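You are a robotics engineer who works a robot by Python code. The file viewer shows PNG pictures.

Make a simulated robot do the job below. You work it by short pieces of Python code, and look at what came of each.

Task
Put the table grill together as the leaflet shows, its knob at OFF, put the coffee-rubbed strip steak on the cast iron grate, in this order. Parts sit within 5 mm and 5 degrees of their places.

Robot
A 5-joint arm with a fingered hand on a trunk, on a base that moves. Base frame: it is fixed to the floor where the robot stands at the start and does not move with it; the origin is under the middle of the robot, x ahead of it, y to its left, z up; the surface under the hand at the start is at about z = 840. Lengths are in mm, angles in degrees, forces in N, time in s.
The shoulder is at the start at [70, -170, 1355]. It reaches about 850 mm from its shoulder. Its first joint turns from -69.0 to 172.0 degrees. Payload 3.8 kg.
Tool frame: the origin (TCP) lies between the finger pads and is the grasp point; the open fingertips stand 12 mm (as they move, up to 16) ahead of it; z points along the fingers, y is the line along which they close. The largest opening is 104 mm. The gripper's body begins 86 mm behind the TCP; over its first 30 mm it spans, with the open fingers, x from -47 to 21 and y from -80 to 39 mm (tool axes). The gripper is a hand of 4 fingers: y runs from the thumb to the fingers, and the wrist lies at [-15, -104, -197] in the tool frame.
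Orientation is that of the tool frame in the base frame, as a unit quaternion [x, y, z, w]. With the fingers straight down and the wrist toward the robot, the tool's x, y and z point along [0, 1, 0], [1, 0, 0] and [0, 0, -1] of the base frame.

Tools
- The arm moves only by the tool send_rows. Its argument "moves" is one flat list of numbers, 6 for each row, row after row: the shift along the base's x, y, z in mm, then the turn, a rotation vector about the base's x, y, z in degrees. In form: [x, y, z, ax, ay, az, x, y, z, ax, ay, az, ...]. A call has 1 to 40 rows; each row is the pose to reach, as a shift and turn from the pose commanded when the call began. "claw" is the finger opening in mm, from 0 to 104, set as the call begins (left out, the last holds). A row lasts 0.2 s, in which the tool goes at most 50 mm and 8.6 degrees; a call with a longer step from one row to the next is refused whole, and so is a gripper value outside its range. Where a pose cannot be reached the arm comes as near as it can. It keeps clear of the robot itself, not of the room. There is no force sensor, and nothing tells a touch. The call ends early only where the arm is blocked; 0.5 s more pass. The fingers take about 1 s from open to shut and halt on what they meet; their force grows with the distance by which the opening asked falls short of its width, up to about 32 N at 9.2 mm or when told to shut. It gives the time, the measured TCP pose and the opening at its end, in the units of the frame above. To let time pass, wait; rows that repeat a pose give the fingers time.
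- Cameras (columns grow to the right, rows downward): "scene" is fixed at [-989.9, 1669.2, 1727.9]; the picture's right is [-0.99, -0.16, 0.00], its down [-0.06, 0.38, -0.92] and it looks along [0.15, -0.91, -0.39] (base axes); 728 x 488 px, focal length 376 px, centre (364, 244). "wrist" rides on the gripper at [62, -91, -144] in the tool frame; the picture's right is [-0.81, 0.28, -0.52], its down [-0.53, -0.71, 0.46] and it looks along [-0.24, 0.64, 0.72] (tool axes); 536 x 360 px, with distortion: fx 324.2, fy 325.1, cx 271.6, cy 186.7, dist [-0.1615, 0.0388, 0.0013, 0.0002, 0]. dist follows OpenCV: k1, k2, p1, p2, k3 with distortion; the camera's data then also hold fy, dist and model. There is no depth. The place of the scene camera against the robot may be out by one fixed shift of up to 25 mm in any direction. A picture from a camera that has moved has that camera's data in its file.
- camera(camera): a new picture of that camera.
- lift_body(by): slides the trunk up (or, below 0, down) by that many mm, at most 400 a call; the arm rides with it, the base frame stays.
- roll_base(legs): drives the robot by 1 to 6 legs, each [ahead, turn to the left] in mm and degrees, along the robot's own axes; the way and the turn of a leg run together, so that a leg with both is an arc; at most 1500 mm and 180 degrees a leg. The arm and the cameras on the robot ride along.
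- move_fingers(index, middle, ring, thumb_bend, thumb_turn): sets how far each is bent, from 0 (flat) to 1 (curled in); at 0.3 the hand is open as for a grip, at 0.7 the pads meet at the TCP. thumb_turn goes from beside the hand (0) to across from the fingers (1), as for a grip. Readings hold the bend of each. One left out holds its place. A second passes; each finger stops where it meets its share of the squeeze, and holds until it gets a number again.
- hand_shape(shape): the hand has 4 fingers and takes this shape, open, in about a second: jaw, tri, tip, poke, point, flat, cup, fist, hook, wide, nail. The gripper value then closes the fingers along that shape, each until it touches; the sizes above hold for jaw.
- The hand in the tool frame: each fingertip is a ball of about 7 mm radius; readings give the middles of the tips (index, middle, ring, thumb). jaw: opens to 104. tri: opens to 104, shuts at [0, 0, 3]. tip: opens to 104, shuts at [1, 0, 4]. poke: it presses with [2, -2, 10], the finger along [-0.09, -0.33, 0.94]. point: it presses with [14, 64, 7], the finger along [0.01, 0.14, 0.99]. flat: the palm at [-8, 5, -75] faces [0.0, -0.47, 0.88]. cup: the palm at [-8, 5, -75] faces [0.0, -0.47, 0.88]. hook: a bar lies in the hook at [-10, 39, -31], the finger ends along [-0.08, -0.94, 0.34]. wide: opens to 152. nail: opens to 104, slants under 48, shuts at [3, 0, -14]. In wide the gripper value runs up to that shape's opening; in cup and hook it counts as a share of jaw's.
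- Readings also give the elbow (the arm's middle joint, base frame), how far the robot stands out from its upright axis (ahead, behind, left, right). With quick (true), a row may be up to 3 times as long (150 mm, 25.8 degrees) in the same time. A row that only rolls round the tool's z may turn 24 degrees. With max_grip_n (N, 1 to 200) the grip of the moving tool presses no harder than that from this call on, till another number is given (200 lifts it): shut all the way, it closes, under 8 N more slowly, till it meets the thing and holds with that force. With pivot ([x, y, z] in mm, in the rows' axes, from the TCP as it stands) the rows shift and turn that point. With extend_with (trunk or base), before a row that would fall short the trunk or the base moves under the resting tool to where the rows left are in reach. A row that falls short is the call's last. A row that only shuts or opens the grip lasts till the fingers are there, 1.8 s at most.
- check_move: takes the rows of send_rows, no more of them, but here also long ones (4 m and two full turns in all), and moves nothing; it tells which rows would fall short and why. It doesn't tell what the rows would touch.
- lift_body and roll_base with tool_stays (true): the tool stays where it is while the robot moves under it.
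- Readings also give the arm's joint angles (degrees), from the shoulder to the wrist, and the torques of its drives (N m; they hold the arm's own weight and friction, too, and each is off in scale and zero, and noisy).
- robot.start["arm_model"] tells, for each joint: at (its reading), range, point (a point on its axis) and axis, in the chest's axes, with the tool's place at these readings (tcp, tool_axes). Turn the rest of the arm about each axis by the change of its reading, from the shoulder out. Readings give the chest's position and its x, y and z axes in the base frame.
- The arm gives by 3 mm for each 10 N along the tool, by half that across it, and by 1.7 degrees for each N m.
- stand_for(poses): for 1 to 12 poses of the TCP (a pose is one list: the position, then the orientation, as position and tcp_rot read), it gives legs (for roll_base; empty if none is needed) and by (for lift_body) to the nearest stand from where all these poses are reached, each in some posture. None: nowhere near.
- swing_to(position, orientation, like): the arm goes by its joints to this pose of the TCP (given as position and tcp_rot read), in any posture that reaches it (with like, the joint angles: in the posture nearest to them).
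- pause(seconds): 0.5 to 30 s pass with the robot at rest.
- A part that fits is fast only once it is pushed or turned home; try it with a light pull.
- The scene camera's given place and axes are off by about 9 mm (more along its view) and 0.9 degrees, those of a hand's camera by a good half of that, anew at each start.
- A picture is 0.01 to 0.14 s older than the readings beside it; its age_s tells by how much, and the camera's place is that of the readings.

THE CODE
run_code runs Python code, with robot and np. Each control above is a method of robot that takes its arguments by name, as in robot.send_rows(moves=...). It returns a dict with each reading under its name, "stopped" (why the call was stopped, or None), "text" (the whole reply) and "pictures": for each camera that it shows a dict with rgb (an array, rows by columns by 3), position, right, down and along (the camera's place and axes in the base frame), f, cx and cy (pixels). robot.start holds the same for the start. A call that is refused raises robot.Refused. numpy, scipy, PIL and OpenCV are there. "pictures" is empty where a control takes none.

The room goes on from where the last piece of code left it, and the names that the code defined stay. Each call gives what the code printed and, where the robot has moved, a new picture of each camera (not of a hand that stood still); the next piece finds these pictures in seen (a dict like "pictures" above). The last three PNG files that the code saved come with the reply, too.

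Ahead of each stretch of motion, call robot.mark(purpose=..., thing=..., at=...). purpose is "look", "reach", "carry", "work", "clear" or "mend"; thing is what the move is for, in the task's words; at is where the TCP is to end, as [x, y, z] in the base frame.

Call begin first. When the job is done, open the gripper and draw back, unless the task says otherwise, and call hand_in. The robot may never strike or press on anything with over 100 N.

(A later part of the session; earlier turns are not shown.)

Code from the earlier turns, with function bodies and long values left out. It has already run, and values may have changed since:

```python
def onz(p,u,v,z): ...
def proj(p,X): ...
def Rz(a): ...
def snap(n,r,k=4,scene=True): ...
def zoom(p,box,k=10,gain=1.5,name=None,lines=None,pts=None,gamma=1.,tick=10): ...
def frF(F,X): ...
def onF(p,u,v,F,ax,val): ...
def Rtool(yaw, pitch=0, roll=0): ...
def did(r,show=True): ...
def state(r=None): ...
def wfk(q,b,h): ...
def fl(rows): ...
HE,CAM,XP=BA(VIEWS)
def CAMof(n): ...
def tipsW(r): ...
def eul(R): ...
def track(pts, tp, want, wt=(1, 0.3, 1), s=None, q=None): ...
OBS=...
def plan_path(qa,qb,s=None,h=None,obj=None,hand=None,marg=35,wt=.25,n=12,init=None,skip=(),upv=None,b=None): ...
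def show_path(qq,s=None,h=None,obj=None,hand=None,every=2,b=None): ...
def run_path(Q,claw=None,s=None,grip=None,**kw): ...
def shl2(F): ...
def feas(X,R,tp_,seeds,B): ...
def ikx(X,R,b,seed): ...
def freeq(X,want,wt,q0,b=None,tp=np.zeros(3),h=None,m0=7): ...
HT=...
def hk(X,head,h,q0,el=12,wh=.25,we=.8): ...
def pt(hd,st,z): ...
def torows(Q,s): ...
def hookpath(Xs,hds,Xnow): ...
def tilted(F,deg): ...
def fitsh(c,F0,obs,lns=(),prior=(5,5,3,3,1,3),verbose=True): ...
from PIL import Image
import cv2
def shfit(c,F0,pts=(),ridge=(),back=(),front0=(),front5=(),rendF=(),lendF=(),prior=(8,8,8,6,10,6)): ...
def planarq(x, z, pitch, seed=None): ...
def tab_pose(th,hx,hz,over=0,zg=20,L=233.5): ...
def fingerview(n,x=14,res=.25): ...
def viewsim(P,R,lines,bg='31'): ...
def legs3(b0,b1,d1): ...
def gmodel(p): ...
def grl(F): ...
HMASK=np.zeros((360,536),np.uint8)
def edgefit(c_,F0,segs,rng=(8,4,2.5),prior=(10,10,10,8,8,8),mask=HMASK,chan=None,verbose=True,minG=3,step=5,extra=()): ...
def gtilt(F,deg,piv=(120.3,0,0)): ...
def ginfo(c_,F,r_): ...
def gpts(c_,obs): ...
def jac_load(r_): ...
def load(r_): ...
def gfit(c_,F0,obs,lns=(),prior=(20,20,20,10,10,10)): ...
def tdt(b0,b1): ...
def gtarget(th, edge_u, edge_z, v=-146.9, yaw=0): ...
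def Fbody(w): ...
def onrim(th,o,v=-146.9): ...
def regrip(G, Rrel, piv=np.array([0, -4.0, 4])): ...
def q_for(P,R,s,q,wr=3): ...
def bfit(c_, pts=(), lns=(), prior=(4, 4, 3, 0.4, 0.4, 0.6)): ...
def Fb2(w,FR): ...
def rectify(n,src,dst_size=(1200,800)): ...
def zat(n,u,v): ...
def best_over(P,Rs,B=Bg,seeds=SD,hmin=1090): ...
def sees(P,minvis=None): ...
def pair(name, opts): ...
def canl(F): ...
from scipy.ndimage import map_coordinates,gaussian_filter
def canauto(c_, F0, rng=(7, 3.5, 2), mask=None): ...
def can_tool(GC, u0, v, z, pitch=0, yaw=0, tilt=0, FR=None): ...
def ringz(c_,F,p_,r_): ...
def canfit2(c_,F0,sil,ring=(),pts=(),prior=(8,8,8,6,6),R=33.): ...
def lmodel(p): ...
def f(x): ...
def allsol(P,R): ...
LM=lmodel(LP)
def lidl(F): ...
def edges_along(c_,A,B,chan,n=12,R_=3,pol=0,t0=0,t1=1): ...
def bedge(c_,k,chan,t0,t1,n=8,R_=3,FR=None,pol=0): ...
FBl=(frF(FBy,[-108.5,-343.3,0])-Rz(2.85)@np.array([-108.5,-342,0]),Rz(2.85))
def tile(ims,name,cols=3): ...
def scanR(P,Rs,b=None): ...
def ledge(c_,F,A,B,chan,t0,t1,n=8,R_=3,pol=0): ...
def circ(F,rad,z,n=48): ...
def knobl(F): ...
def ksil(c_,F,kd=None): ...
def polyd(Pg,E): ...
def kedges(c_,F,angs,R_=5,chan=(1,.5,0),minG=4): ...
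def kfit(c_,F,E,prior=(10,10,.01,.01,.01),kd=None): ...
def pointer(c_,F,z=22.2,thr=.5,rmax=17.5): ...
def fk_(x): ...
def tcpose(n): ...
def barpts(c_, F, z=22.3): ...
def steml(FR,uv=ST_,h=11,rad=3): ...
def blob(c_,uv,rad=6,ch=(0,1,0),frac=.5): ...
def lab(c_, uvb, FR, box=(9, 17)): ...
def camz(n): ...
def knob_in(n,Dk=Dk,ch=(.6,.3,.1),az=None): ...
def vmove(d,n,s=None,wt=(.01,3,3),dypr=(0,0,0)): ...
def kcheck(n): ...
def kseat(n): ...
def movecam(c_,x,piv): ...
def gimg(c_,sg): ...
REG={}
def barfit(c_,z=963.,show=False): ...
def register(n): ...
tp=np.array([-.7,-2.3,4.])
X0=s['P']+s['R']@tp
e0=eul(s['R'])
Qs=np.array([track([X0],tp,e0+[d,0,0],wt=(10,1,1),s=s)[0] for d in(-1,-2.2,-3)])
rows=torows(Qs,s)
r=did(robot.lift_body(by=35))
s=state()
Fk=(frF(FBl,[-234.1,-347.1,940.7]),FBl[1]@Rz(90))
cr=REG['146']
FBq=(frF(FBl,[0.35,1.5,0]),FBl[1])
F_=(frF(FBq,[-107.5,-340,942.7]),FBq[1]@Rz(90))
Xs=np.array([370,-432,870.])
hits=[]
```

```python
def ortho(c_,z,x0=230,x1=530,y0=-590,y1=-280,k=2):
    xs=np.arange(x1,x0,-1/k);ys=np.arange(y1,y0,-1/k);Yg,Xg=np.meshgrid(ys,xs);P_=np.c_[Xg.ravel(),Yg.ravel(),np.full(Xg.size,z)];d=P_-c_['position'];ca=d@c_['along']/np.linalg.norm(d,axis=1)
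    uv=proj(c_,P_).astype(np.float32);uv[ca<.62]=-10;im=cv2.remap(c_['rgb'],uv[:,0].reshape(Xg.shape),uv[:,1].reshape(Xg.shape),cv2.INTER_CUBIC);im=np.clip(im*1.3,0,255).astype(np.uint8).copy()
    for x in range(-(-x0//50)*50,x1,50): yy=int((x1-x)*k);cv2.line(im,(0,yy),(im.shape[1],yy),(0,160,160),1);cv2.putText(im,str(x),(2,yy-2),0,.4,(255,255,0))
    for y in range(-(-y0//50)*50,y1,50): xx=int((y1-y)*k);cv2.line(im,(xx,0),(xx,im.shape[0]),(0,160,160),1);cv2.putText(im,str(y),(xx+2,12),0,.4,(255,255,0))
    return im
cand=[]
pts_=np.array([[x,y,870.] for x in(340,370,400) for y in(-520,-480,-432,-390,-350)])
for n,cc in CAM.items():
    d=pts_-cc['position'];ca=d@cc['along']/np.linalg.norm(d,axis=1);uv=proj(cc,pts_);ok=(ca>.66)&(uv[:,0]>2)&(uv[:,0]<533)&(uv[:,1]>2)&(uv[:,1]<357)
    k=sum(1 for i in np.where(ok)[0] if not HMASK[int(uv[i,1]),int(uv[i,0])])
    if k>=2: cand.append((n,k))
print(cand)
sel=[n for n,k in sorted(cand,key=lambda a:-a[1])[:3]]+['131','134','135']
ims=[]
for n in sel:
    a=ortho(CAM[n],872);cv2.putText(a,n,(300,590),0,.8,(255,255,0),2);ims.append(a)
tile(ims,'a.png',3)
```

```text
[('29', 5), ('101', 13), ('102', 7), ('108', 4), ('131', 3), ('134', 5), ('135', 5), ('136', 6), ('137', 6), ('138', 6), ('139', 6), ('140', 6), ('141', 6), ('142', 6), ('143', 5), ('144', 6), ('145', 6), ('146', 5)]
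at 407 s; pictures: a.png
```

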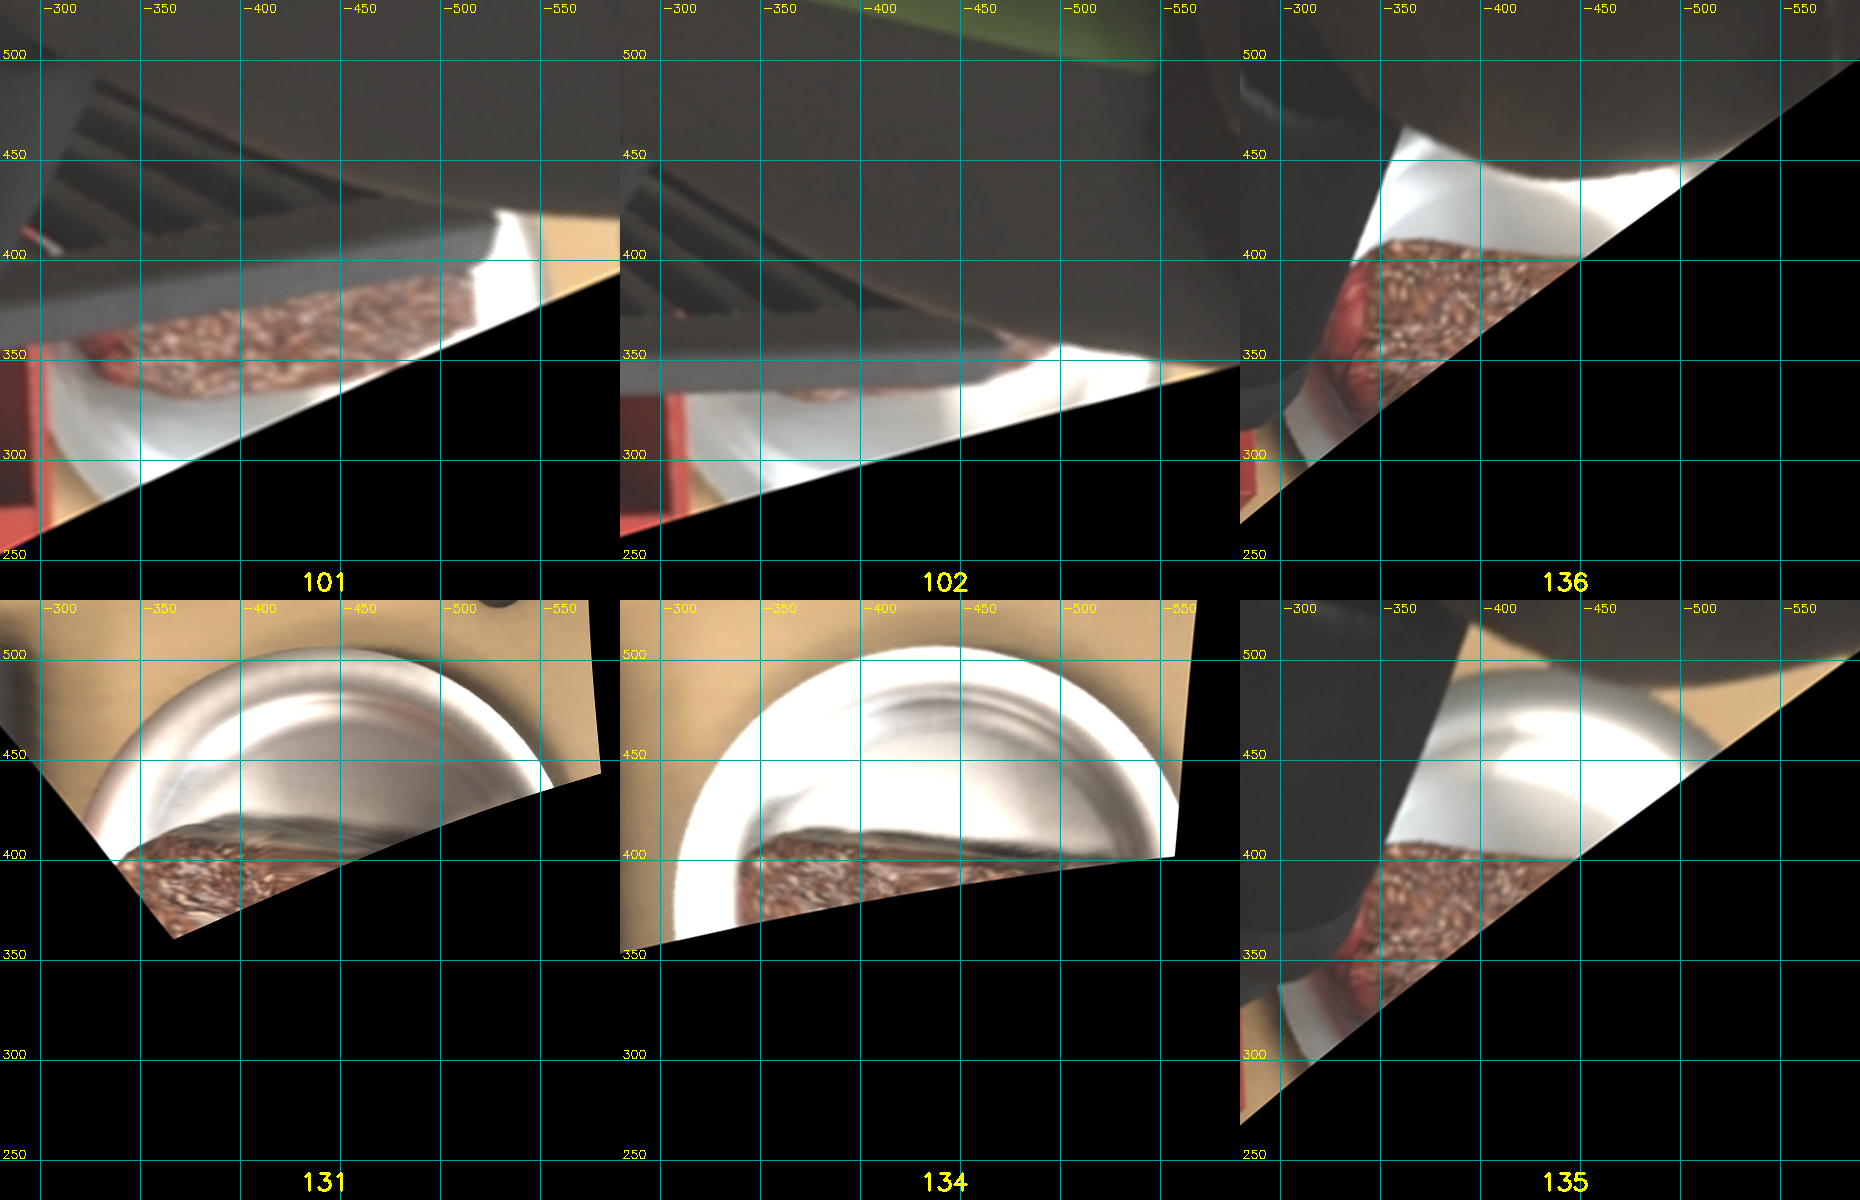

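```python
def ncc_z(na,nb,xr,yr,zs):
    U,V=np.meshgrid(np.arange(*xr,.7),np.arange(*yr,.7));best=[]
    ga,gb=[gaussian_filter(CAM[n]['rgb'].astype(float).mean(2),.6)-gaussian_filter(CAM[n]['rgb'].astype(float).mean(2),4) for n in(na,nb)]
    for z in zs:
        P_=np.c_[U.ravel(),V.ravel(),np.full(U.size,z)];a=map_coordinates(ga,proj(CAM[na],P_)[:,::-1].T,order=1);bb=(-1,0,0)
        for dx in np.arange(-3,3.1,.75):
            for dy in np.arange(-3,3.1,.75):
                b=map_coordinates(gb,proj(CAM[nb],P_+[dx,dy,0])[:,::-1].T,order=1);v=np.corrcoef(a,b)[0,1]
                if v>bb[0]: bb=(round(v,2),dx,dy)
        best.append((z,)+bb)
    return [tuple(float(x) for x in b) for b in best]
print(ncc_z('134','135',(384,402),(-392,-356),range(862,884,2)))
print(ncc_z('131','136',(386,402),(-400,-360),range(862,884,2)))
Pst=np.array([370,-422,858.]);Pgr=frF(FBl,[-130,-147,955])
B1=np.array([state()['b']])
for pitch in(0,):
  for roll in (10,0,-10,-20,-30):
    a=scanR(Pst,[Rtool(y,pitch,roll) for y in(0,5,10)]);ys=list(range(-60,121,5));b=scanR(Pgr,[Rtool(y,pitch,roll) for y in ys])
    print('roll',roll,'pick',[(a[0][i].round().tolist(),a[1][i].round(),round(a[3][i]*100)) for i in range(3) if a[2][i]>0])
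    print('    place',[(ys[i],b[0][i].round().astype(int).tolist(),int(b[1][i]),round(b[3][i]*100)) for i in range(len(ys)) if b[2][i]>1 and b[1][i]<1485])
```

```text
[(862.0, 0.05, 2.25, 0.0), (864.0, 0.05, 0.75, 2.25), (866.0, 0.07, 2.25, -3.0), (868.0, 0.12, 0.0, -3.0), (870.0, 0.09, 3.0, -3.0), (872.0, 0.09, 1.5, -2.25), (874.0, 0.05, 0.0, 0.75), (876.0, 0.02, -1.5, 3.0), (878.0, 0.11, 3.0, -3.0), (880.0, 0.28, 3.0, 3.0), (882.0, 0.41, 3.0, 3.0)]
[(862.0, 0.26, -2.25, -3.0), (864.0, 0.34, -3.0, -0.75), (866.0, 0.1, -3.0, 3.0), (868.0, 0.11, 1.5, -3.0), (870.0, 0.19, 0.0, -3.0), (872.0, 0.22, -3.0, 0.75), (874.0, 0.21, 0.75, 0.0), (876.0, 0.16, -0.75, 3.0), (878.0, 0.18, 3.0, -3.0), (880.0, 0.28, 3.0, 0.75), (882.0, 0.27, 0.75, 3.0)]
roll 10 pick [([-39.0, 48.0, 90.0, -24.0, 85.0], np.float64(1440.0), 6), ([-43.0, 53.0, 93.0, -22.0, 88.0], np.float64(1418.0), 11), ([-46.0, 57.0, 94.0, -18.0, 88.0], np.float64(1407.0), 15)]
    place [(25, [12, 3, 106, -81, 21], 1361, 2)]
roll 0 pick [([-42.0, 54.0, 102.0, -42.0, 86.0], np.float64(1400.0), 1), ([-31.0, 39.0, 83.0, -28.0, 65.0], np.float64(1480.0), 2), ([-45.0, 57.0, 101.0, -34.0, 82.0], np.float64(1397.0), 6)]
    place [(40, [10, 2, 91, -64, 3], 1453, 1)]
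roll -10 pick [([-38.0, 52.0, 107.0, -58.0, 76.0], np.float64(1385.0), 11), ([-41.0, 55.0, 108.0, -54.0, 76.0], np.float64(1380.0), 7)]
    place []
roll -20 pick [([-35.0, 53.0, 115.0, -74.0, 70.0], np.float64(1345.0), 19), ([-39.0, 56.0, 116.0, -70.0, 70.0], np.float64(1341.0), 15), ([-43.0, 61.0, 117.0, -66.0, 73.0], np.float64(1333.0), 10)]
    place []
roll -30 pick [([-31.0, 54.0, 122.0, -91.0, 62.0], np.float64(1291.0), 28), ([-35.0, 58.0, 123.0, -87.0, 63.0], np.float64(1290.0), 24), ([-39.0, 62.0, 125.0, -83.0, 65.0], np.float64(1287.0), 18)]
    place []
at 407 s; pictures: none, as the robot has not moved
```

```python
print(ncc_z('134','135',(384,402),(-392,-360),range(880,896,2)))
print(ncc_z('131','136',(386,402),(-400,-364),range(880,896,2)))
ys=list(range(-90,131,5))
for pitch in(-20,-10,0,10,20):
  for roll in (20,10,0,-10,-20,-30):
    a=scanR(Pst,[Rtool(3,pitch,roll)])
    if a[2][0]<2 or a[1][0]>1485: continue
    b=scanR(Pgr,[Rtool(y,pitch,roll) for y in ys]);L=[(ys[i],b[0][i].round().astype(int).tolist(),int(b[1][i]),round(b[3][i]*100)) for i in range(len(ys)) if b[2][i]>1 and b[1][i]<1470]
    print('pitch',pitch,'roll',roll,'pick',a[0][0].round(),a[1][0].round(),round(a[3][0]*100),'place',L)
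```

```text
[(880.0, 0.27, 3.0, -3.0), (882.0, 0.36, 3.0, 3.0), (884.0, 0.31, 0.75, 3.0), (886.0, 0.26, -1.5, 3.0), (888.0, 0.25, -3.0, -3.0), (890.0, 0.17, -3.0, -2.25), (892.0, 0.14, -3.0, 3.0), (894.0, 0.09, -3.0, 3.0)]
[(880.0, 0.26, 3.0, 3.0), (882.0, 0.26, 0.75, 3.0), (884.0, 0.28, -3.0, -3.0), (886.0, 0.04, 3.0, 0.0), (888.0, 0.06, 3.0, -3.0), (890.0, 0.09, 2.25, 2.25), (892.0, 0.08, -2.25, -3.0), (894.0, 0.0, -3.0, 3.0)]
pitch -20 roll -30 pick [-12.  32.  81. -70.  31.] 1470.0 16 place []
pitch -10 roll 20 pick [-56.  73.  96. -11. 119.] 1371.0 28 place [(5, [13, 4, 102, -82, 46], 1385, 2)]
pitch -10 roll 10 pick [-62.  83. 103. -24. 124.] 1358.0 23 place [(20, [14, 3, 85, -70, 27], 1469, 1)]
pitch -10 roll -20 pick [-21.  35.  86. -58.  46.] 1472.0 14 place [(75, [14, -1, 88, -69, -41], 1458, 1)]
pitch -10 roll -30 pick [-24.  42. 105. -81.  45.] 1376.0 23 place []
pitch 0 roll 20 pick [-41.  50.  85.  -8.  92.] 1431.0 16 place []
pitch 0 roll 10 pick [-42.  52.  92. -23.  87.] 1424.0 9 place [(25, [12, 3, 106, -81, 21], 1361, 2)]
pitch 0 roll 0 pick [-38.  48.  95. -37.  77.] 1430.0 1 place [(40, [10, 2, 91, -64, 3], 1453, 1)]
pitch 0 roll -10 pick [-40.  53. 107. -55.  76.] 1382.0 8 place []
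pitch 0 roll -20 pick [-37.  55. 115. -72.  70.] 1343.0 17 place []
pitch 0 roll -30 pick [-34.  56. 123. -89.  62.] 1291.0 26 place []
pitch 10 roll -30 pick [-45.  75. 134. -96.  86.] 1223.0 15 place []
pitch 20 roll -30 pick [ -61.   97.  140. -105.  116.] 1186.0 11 place []
at 407 s; pictures: none, as the robot has not moved
```

```python
s=state()
qa=np.array([-38,48,95,-37,77.])
zs=(960,930,900,880,860)
Qd=track([np.array([370,-422,z]) for z in zs],np.zeros(3),np.array([3,0,0]),wt=(.3,3,3),s=s,q=qa)
for q in Qd:
    p,m=wfk(q,s['b'],s['h']);print(q,p+s['dP'],eul(s['dR']@m))
Qg=track([frF(FBl,[-130,-147,z]) for z in (1020,990,955)],np.zeros(3),np.array([40,0,0]),wt=(.1,3,3),s=s,q=np.array([10,2,98,-70,3.]))
for q in Qg:
    p,m=wfk(q,s['b'],s['h']);print(q,p+s['dP'],eul(s['dR']@m))
HO=HT.copy();HO[0]=[9,67,11];HO[1]=[0,-67,11];HO[2]=[10,75,-30];HO[3]=[-8,75,-30];HO[4]=[0,-70,-20];HO=np.vstack([HO,[[-9,67,11]]])
OBS['knob']=lambda X:np.maximum(np.linalg.norm(X[...,:2]-frF(FBl,[-234,-347,0])[:2],axis=-1)-17,X[...,2]-964)
OBS['plate']=lambda X:np.maximum(np.linalg.norm(X[...,:2]-[374,-437],axis=-1)-138,X[...,2]-888)
Q,cst=plan_path(s['q'],Qd[0],s,hand=HO,wt=.3,marg=25,n=10)
show_path(Q,s,hand=HO,every=1)
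```

```text
[-65.    89.38 118.15 -57.18 135.46] [ 370.   -421.99  959.99] [-10.27   0.27  -0.22]
[-51.88  69.04 112.09 -49.58 105.91] [ 370. -422.  930.] [-3.23 -0.22 -0.11]
[-45.79  59.21 105.92 -43.66  91.52] [ 370. -422.  900.] [ 0.75 -0.29 -0.05]
[-42.62  54.25 101.54 -39.5   83.94] [ 370. -422.  880.] [ 3.22 -0.2  -0.01]
[-39.38  49.64  97.22 -36.77  78.15] [ 370. -422.  860.] [ 3.89 -0.11  0.01]
[ 14.3    1.85 105.52 -82.81   2.79] [ 369.39   -4.98 1020.14] [39.78  0.   -0.  ]
[ 12.49   1.78 101.59 -77.08   2.7 ] [369.39  -4.98 990.14] [39.92  0.   -0.  ]
[ 11.     1.7   96.34 -70.33   2.58] [369.39  -4.98 955.14] [40.09 -0.    0.  ]
0 [-22.8  23.5 135.  -81.2  40.8] [ 277.35 -210.57  991.93] [17.29 -1.31  1.02] {'table': 111, 'body': 29, 'plate': 101, 'handle': 36, 'knob': 48, 'chest': 130}
1 [-26.41  29.93 134.66 -78.39  50.18] [ 287.04 -235.26  989.03] [13.41 -0.24  1.13] {'table': 109, 'body': 27, 'plate': 89, 'handle': 30, 'knob': 50, 'chest': 130}
2 [-30.14  36.5  133.98 -75.66  59.56] [ 296.26 -259.34  986.38] [10.05  0.58  1.26] {'table': 106, 'body': 25, 'plate': 86, 'handle': 36, 'knob': 58, 'chest': 135}
3 [-33.97  43.16 132.97 -72.99  68.94] [ 305.11 -282.79  983.68] [7.07 1.12 1.37] {'table': 103, 'body': 26, 'plate': 83, 'handle': 58, 'knob': 71, 'chest': 142}
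4 [-37.93  49.85 131.64 -70.39  78.34] [ 313.76 -305.58  980.88] [4.36 1.39 1.44] {'table': 100, 'body': 43, 'plate': 80, 'handle': 83, 'knob': 85}
5 [-42.02  56.56 130.01 -67.86  87.78] [ 322.38 -327.56  978.07] [1.83 1.43 1.44] {'table': 97, 'body': 66, 'plate': 77, 'handle': 108, 'knob': 85}
6 [-46.25  63.24 128.13 -65.42  97.26] [ 331.11 -348.62  975.21] [-0.6   1.29  1.36] {'table': 94, 'body': 89, 'plate': 74, 'handle': 132, 'knob': 102}
7 [-50.63  69.89 126.   -63.1  106.78] [ 340.06 -368.7   972.21] [-3.    1.03  1.18] {'table': 92, 'body': 107, 'plate': 72, 'knob': 119}
8 [-55.2   76.47 123.62 -60.92 116.33] [ 349.29 -387.74  968.85] [-5.4   0.73  0.85] {'table': 89, 'body': 124, 'plate': 69, 'knob': 133}
9 [-59.97  82.96 121.01 -58.94 125.9 ] [ 358.84 -405.68  964.92] [-7.82  0.48  0.37] {'table': 85, 'body': 139, 'plate': 65, 'knob': 142}
10 [-65.    89.38 118.15 -57.18 135.46] [ 368.75 -422.47  960.12] [-10.23   0.39  -0.26] {'table': 80, 'plate': 60, 'knob': 137}
at 407 s; pictures: none, as the robot has not moved
```

```python
qh=track([np.array([370,-422,935])],np.zeros(3),np.array([0,0,0]),wt=(1,1,1),s=s,q=Qd[1])[0]
Q,cst=plan_path(s['q'],qh,s,hand=HO,wt=.3,marg=27,n=10)
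show_path(Q,s,hand=HO,every=2)
robot.mark(purpose='reach',thing='coffee-rubbed strip steak',at=[370,-422,862])
r=run_path(Q,s=s,claw=104,step=36,astep=6,jstep=10);s=state()
snap('147',r);c=CAMof('147')
zoom(c,(0,0,536,360),2,1.3,'a.png',tick=50)
Image.fromarray(np.hstack([ortho(c,z,y0=-530,y1=-290,x0=260,x1=480,k=3) for z in (862,880)])).save('b.png')
```

```text
0 [-22.8  23.5 135.  -81.2  40.8] [ 277.35 -210.57  991.93] [17.29 -1.31  1.02] {'table': 111, 'body': 29, 'plate': 101, 'handle': 36, 'knob': 48, 'chest': 130}
2 [-28.57  35.47 133.71 -75.92  55.39] [ 300.82 -253.57  988.72] [12.57  1.2  -0.08] {'table': 108, 'body': 29, 'plate': 88, 'handle': 30, 'knob': 53, 'chest': 137}
4 [-34.8   46.82 130.6  -70.1   69.47] [ 321.02 -295.06  980.21] [ 9.09  2.33 -0.89] {'table': 98, 'body': 31, 'plate': 78, 'handle': 68, 'knob': 80}
6 [-41.32  56.53 125.5  -63.12  82.87] [ 337.65 -336.53  964.36] [ 5.85  2.   -1.01] {'table': 83, 'body': 68, 'plate': 63, 'handle': 113, 'knob': 94}
8 [-47.97  65.35 119.36 -55.56  95.84] [ 353.34 -379.05  948.37] [ 2.77  0.83 -0.88] {'table': 68, 'body': 115, 'plate': 48, 'knob': 125}
10 [-54.84  73.61 112.56 -47.77 108.61] [ 368.75 -422.47  935.13] [-0.4  -0.99 -0.83] {'table': 54, 'plate': 34, 'knob': 115}
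None t 409.8 P [369.3, -422.3, 936.4] w 98.6 q [-54.8, 73.7, 112.8, -48.2, 108.8] base [-153.3, -250.8, 42.5] h 1424.8 ypr [-0.6, -0.9, -0.9]
9 rows; joint miss [ 0.04  0.09  0.24 -0.43  0.19] tips [[8.7, 58.8, 2.5], [-8.6, 59.2, 3.5], [-25.1, -7.1, -55.0], [0.0, -59.7, 0.8]]
at 410 s; pictures: scene, wrist, a.png, b.png
```

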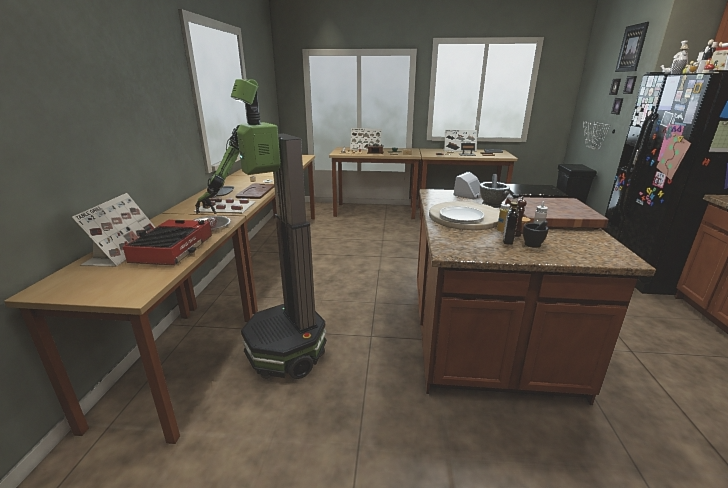

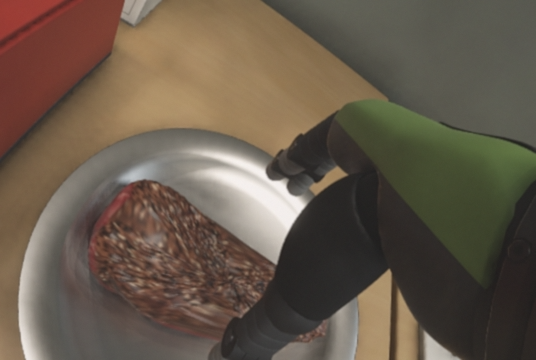

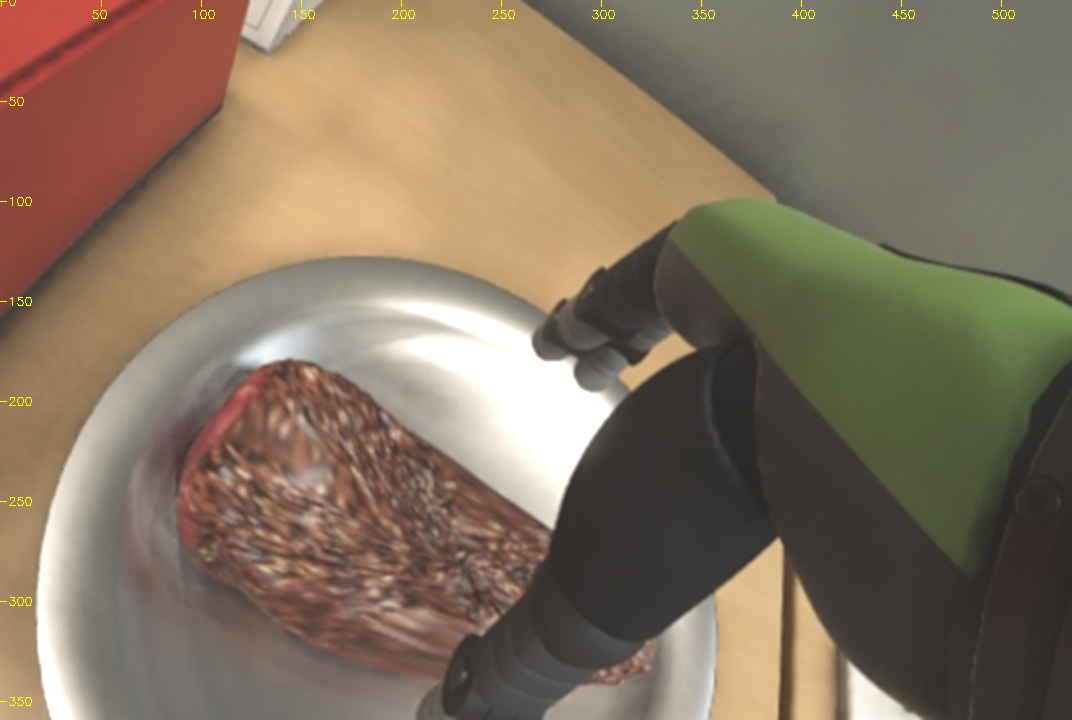

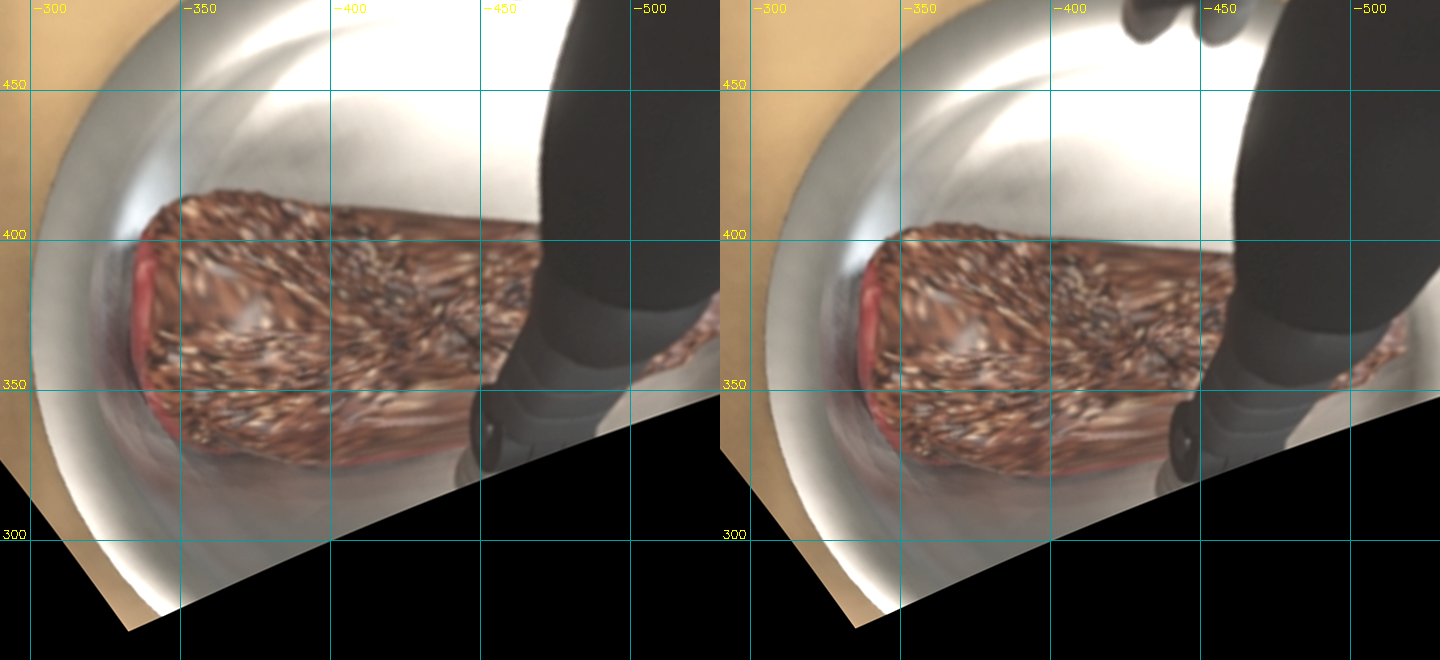

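```python
def sweep(na,nb,pts,zs,half=7,sh=(0,0)):
    ga,gb=[gaussian_filter(CAM[n]['rgb'].astype(float).mean(2),sg)-gaussian_filter(CAM[n]['rgb'].astype(float).mean(2),5) for n,sg in((na,1.),(nb,.6))]
    U,V=np.meshgrid(np.arange(-half,half+.1,.8),np.arange(-half,half+.1,.8));out=[]
    for x,y in pts:
        sc=[]
        for z in zs:
            P_=np.c_[U.ravel()+x,V.ravel()+y,np.full(U.size,z)];a=map_coordinates(ga,proj(CAM[na],P_)[:,::-1].T,order=1)
            sc.append(max(np.corrcoef(a,map_coordinates(gb,proj(CAM[nb],P_+[dx,0,0])[:,::-1].T,order=1,mode='nearest'))[0,1] for dx in(-2,-1,0,1,2)))
        i=int(np.nanargmax(sc));out.append((x,y,int(zs[i]),round(float(sc[i]),2)))
    return out
zs=np.arange(846,892,1.)
for nb in('136','142'):
    for y in(-360,-375,-395,-420): print(nb,sweep('147',nb,[(x,y) for x in(338,346,355,365,375,385,395) if (x-330)>(-y-350)*.72+4],zs,6))
print(c['position'],CAM['136']['position'],CAM['134']['position'],CAM['131']['position'],CAM['101']['position'])
ims=[zoom(CAM['142'],(290,270,440,360),6,1.5,None,gamma=.85,tick=0),zoom(CAM['131'],(0,0,100,150),4,1.5,None,gamma=.85,tick=0)];tile(ims,'a.png',2)
zoom(c,(80,170,340,350),5,1.4,'b.png',gamma=.85,tick=20)
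```

```text
136 [(346, -360, 878, 0.59), (355, -360, 879, 0.75), (365, -360, 878, 0.87), (375, -360, 878, 0.8), (385, -360, 856, 0.54), (395, -360, 854, 0.43)]
136 [(355, -375, 877, 0.8), (365, -375, 878, 0.5), (375, -375, 856, 0.6), (385, -375, 878, 0.7), (395, -375, 846, 0.53)]
136 [(375, -395, 875, 0.52), (385, -395, 864, 0.45), (395, -395, 875, 0.79)]
136 [(385, -420, 874, 0.81), (395, -420, 874, 0.81)]
142 [(346, -360, 876, 0.56), (355, -360, 877, 0.69), (365, -360, 876, 0.87), (375, -360, 876, 0.89), (385, -360, 855, 0.66), (395, -360, 876, 0.48)]
142 [(355, -375, 876, 0.79), (365, -375, 890, 0.56), (375, -375, 856, 0.49), (385, -375, 876, 0.7), (395, -375, 876, 0.5)]
142 [(375, -395, 873, 0.56), (385, -395, 863, 0.44), (395, -395, 872, 0.75)]
142 [(385, -420, 873, 0.52), (395, -420, 872, 0.84)]
[ 282.26 -361.5  1083.94] [ 174.87 -182.82 1122.49] [ 457.49 -569.15 1239.6 ] [ 470.68 -582.   1049.05] [ 462.35   60.81 1370.55]
at 410 s; pictures: a.png, b.png
```

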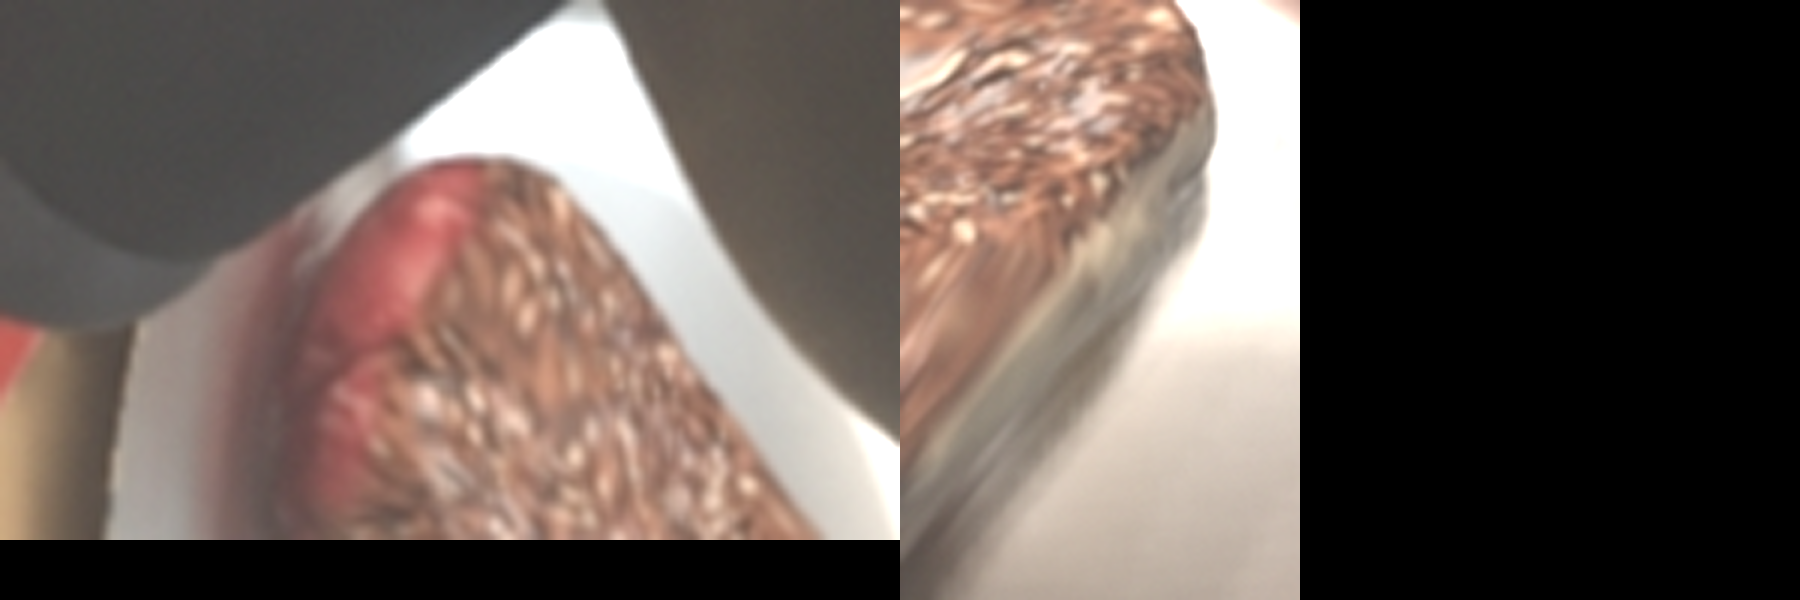

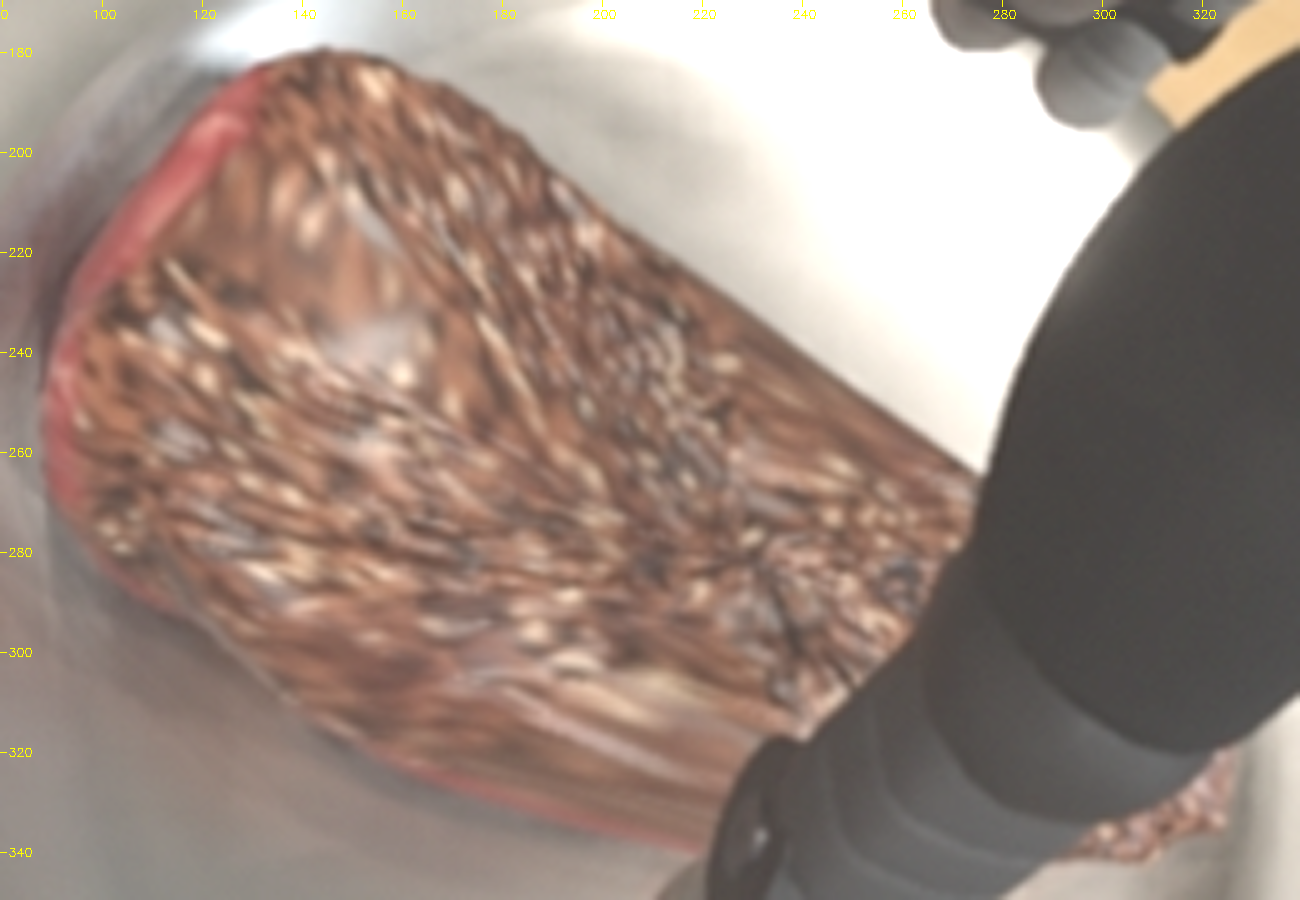

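```python
s=state();Pg=np.array([366.5,-418.5,857.5])
t=np.array([.06,.2,.38,.56,.73,.87,.96,1.]);pts=[s['P']+(Pg-s['P'])*np.array([min(1,2*a),min(1,2*a),a]) for a in t]
Qs=track(pts,np.zeros(3),np.array([2,0,0]),wt=(.5,2,2),s=s)
for q in Qs:
    p,m=wfk(q,s['b'],s['h']);print(q,p+s['dP'],eul(s['dR']@m))
rows=torows(Qs,s);tx=robot.check_move(moves=fl(rows))['text'];print(tx)
assert tx.startswith('every row')
r=did(robot.send_rows(moves=fl(rows)));s=state();print(tipsW(r));load(r)
snap('148',r,scene=False);c=CAMof('148')
zoom(c,(60,100,380,360),4,1.4,'a.png',gamma=.85,tick=20)
```

```text
[-52.98  70.74 112.06 -48.01 106.19] [ 368.97 -421.84  931.66] [-1.16 -0.61 -0.35]
[-50.11  66.03 110.02 -46.06  99.66] [ 368.18 -420.78  920.62] [ 0.34 -0.51 -0.19]
[-46.89  60.8  107.44 -44.19  92.88] [ 367.17 -419.41  906.42] [ 1.45 -0.34 -0.07]
[-44.06  56.36 104.77 -42.7   87.51] [ 366.5  -418.5   892.22] [ 1.89 -0.23 -0.03]
[-41.71  52.87 102.04 -41.2   83.39] [ 366.5 -418.5  878.8] [ 2.07 -0.21 -0.01]
[-39.92  50.31  99.71 -39.89  80.36] [ 366.5  -418.5   867.76] [ 2.23 -0.24  0.01]
[-38.82  48.81  98.16 -38.97  78.54] [ 366.5  -418.5   860.66] [ 2.36 -0.27  0.02]
[-38.35  48.16  97.46 -38.55  77.76] [ 366.5 -418.5  857.5] [ 2.42 -0.29  0.02]
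every row is in reach
fingertips at the last pose, as now bent (base frame): [[425.0, -406.0, 854.0], [426.0, -424.0, 853.0], [361.0, -444.0, 912.0], [307.0, -421.0, 856.0]]
None t 411.6 P [366.0, -418.5, 857.0] w 98.6 q [-38.2, 48.0, 97.2, -38.4, 77.6] base [-153.3, -250.8, 42.5] h 1424.8 ypr [2.4, -0.3, 0.2]
[[ 424.36 -407.31  854.2 ]
 [ 425.49 -424.57  853.14]
 [ 360.29 -444.03  911.96]
 [ 306.35 -421.03  856.53]]
extra torque [ 0.26  0.33 -0.13  0.01] levers [0.2  0.24 0.19 0.03]
at 412 s; pictures: scene, wrist, a.png
```

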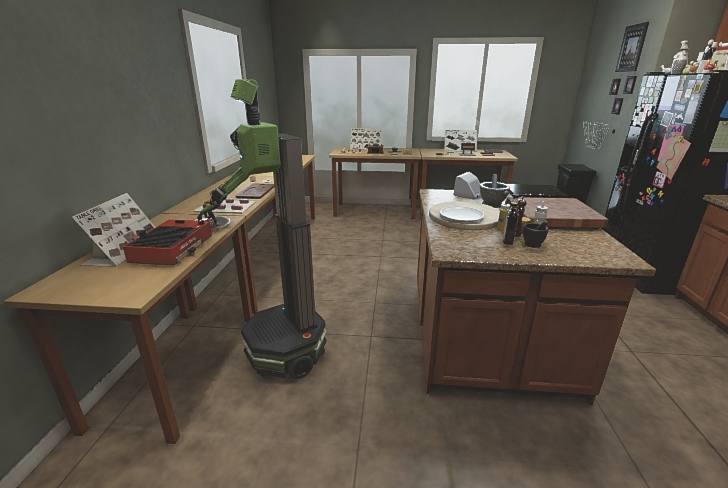

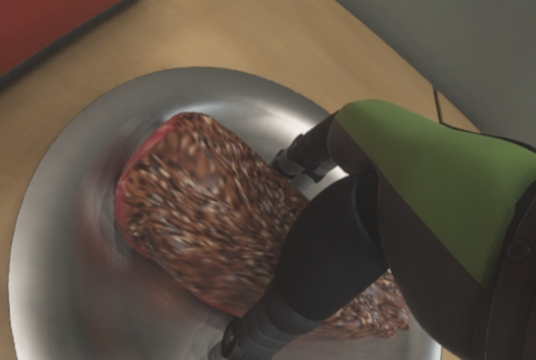

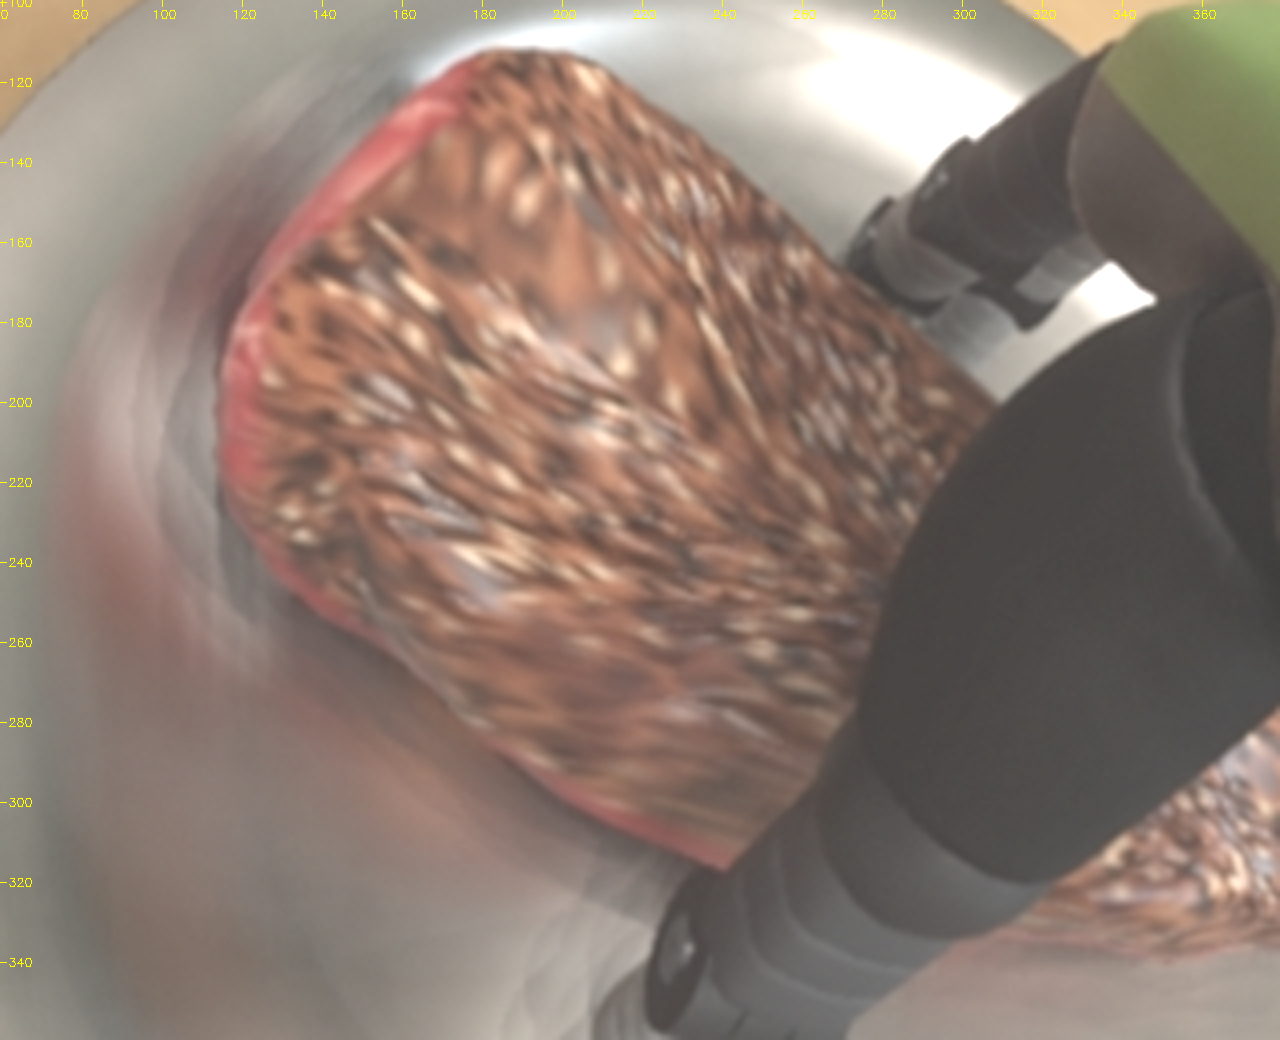

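```python
def sweep2(na,nb,pts,zs,hx=3,hy=10,off=(0,0)):
    ga,gb=[gaussian_filter(CAM[n]['rgb'].astype(float).mean(2),sg)-gaussian_filter(CAM[n]['rgb'].astype(float).mean(2),6*sg) for n,sg in((na,.9),(nb,.6))]
    U,V=np.meshgrid(np.arange(-hx,hx+.1,.5),np.arange(-hy,hy+.1,.5));out=[]
    for x,y in pts:
        sc=[]
        for z in zs:
            P_=np.c_[U.ravel()+x,V.ravel()+y,np.full(U.size,z)];sc.append(np.corrcoef(map_coordinates(ga,proj(CAM[na],P_)[:,::-1].T,order=1),map_coordinates(gb,proj(CAM[nb],P_+[off[0],off[1],0])[:,::-1].T,order=1))[0,1])
        i=int(np.nanargmax(sc));out.append((x,int(zs[i]),round(float(sc[i]),2)))
    return out
best=max(((np.mean([o[2] for o in sweep2('148','147',[(365,-360),(375,-360),(355,-375)],[877.],6,6,(dx,dy))]),dx,dy) for dx in np.arange(-2,2.1,.25) for dy in np.arange(-2,2.1,.25)));print(best)
for y in(-375,-392,-408): print(y,sweep2('148','147',[(x,y) for x in(329,333,338,344,350,360,375,390,398)],np.arange(840,890,1.),3,8,best[1:]))
print([ (z,onz(c,222,310,z).round(1),onz(c,236,315,z).round(1)) for z in(848,856,864)])
```

```text
(np.float64(0.9166666666666666), np.float64(0.5), np.float64(-0.75))
-375 [(329, 849, 0.76), (333, 875, 0.89), (338, 876, 0.95), (344, 876, 0.96), (350, 876, 0.93), (360, 875, 0.76), (375, 878, 0.91), (390, 878, 0.76), (398, 876, 0.77)]
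-392 [(329, 867, 0.85), (333, 873, 0.94), (338, 873, 0.92), (344, 874, 0.96), (350, 875, 0.88), (360, 877, 0.89), (375, 876, 0.95), (390, 874, 0.87), (398, 873, 0.96)]
-408 [(329, 852, 0.8), (333, 866, 0.86), (338, 872, 0.76), (344, 874, 0.89), (350, 875, 0.86), (360, 875, 0.96), (375, 872, 0.76), (390, 875, 0.86), (398, 873, 0.66)]
[(848, array([ 327.6, -412.9,  848. ]), array([ 328.9, -420.8,  848. ])), (856, array([ 324.9, -410.4,  856. ]), array([ 326.1, -417.9,  856. ])), (864, array([ 322.2, -407.9,  864. ]), array([ 323.4, -415. ,  864. ]))]
at 412 s; pictures: none, as the robot has not moved
```

```python
r=did(robot.send_rows(moves=[0,0,0,0,0,0],claw=0,max_grip_n=15));s=state();print(r['fingertips'],tipsW(r));load(r)
snap('149',r,scene=False)
c=CAMof('149')
zoom(c,(60,100,420,360),3,1.4,'a.png',gamma=.85,tick=20)
```

```text
None t 413.1 P [366.3, -418.5, 857.2] w 78.3 q [-38.2, 48.0, 97.2, -38.4, 77.6] base [-153.3, -250.8, 42.5] h 1424.8 ypr [2.4, -0.2, 0.1]
[[9.4, 55.7, 3.6], [-9.0, 42.1, 4.4], [-25.1, -7.1, -55.0], [0.4, -42.9, 2.9]] [[ 421.54 -406.74  853.38]
 [ 408.72 -425.7   852.61]
 [ 360.51 -443.95  912.19]
 [ 323.41 -419.92  854.48]]
extra torque [-0.23 -0.23 -0.17  0.03] levers [0.2  0.24 0.19 0.03]
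at 413 s; pictures: scene, wrist, a.png
```

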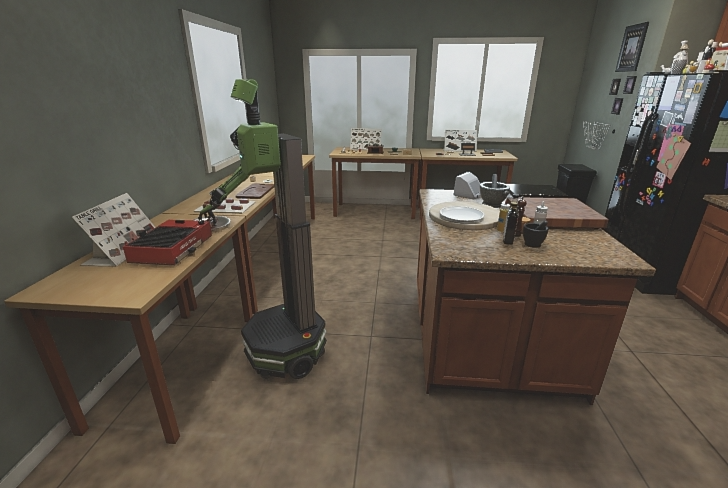

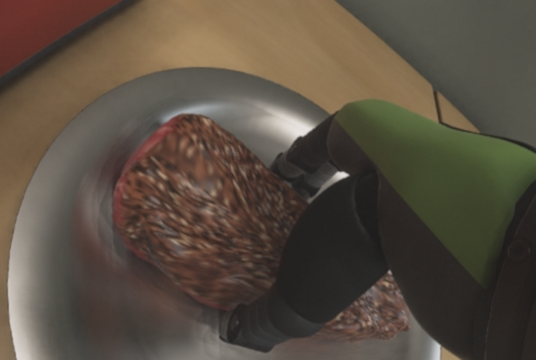

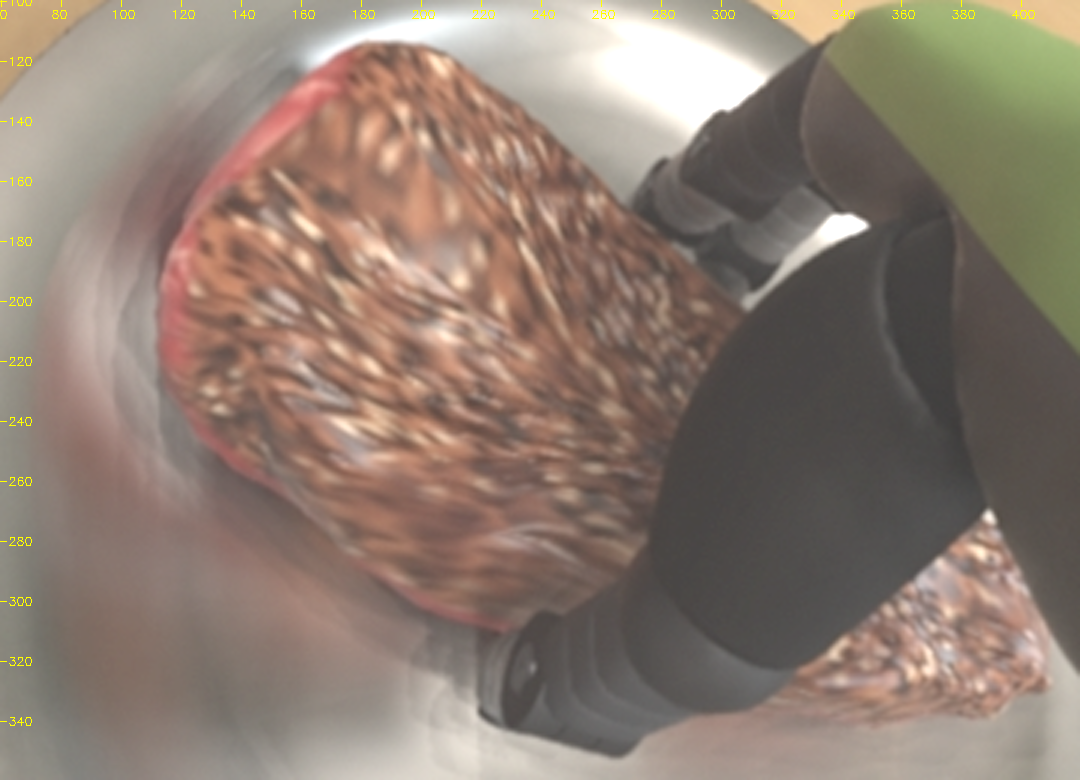

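```python
rows=vmove([0,0,3],2,s,wt=(.5,2,2))
r=did(robot.send_rows(moves=fl(np.vstack([rows,rows[-1:],rows[-1:]]))));s=state();print(r['fingertips'],r['bend'],tipsW(r));load(r)
snap('150',r,scene=False);c=CAMof('150')
zoom(c,(60,100,420,360),3,1.4,'a.png',gamma=.85,tick=20)
```

```text
[-0.   -0.    3.   -0.   -0.02 -0.03] [-38.66  48.61  97.86 -38.77  78.32]
None t 414.4 P [365.6, -419.3, 859.6] w 76.3 q [-38.8, 48.8, 98.0, -38.7, 78.5] base [-153.3, -250.8, 42.5] h 1424.3 ypr [2.4, -0.3, 0.2]
[[9.4, 55.7, 3.6], [-10.0, 36.6, 4.1], [-25.1, -7.1, -55.0], [0.2, -45.8, 2.5]] [0.32, 0.46, 0.95, 0.42, 0.99] [[ 420.83 -407.54  855.72]
 [ 402.57 -427.73  855.27]
 [ 359.89 -444.83  914.56]
 [ 319.82 -421.04  857.36]]
extra torque [-0.37 -0.34  0.28  0.01] levers [0.2  0.24 0.19 0.03]
at 414 s; pictures: scene, wrist, a.png
```

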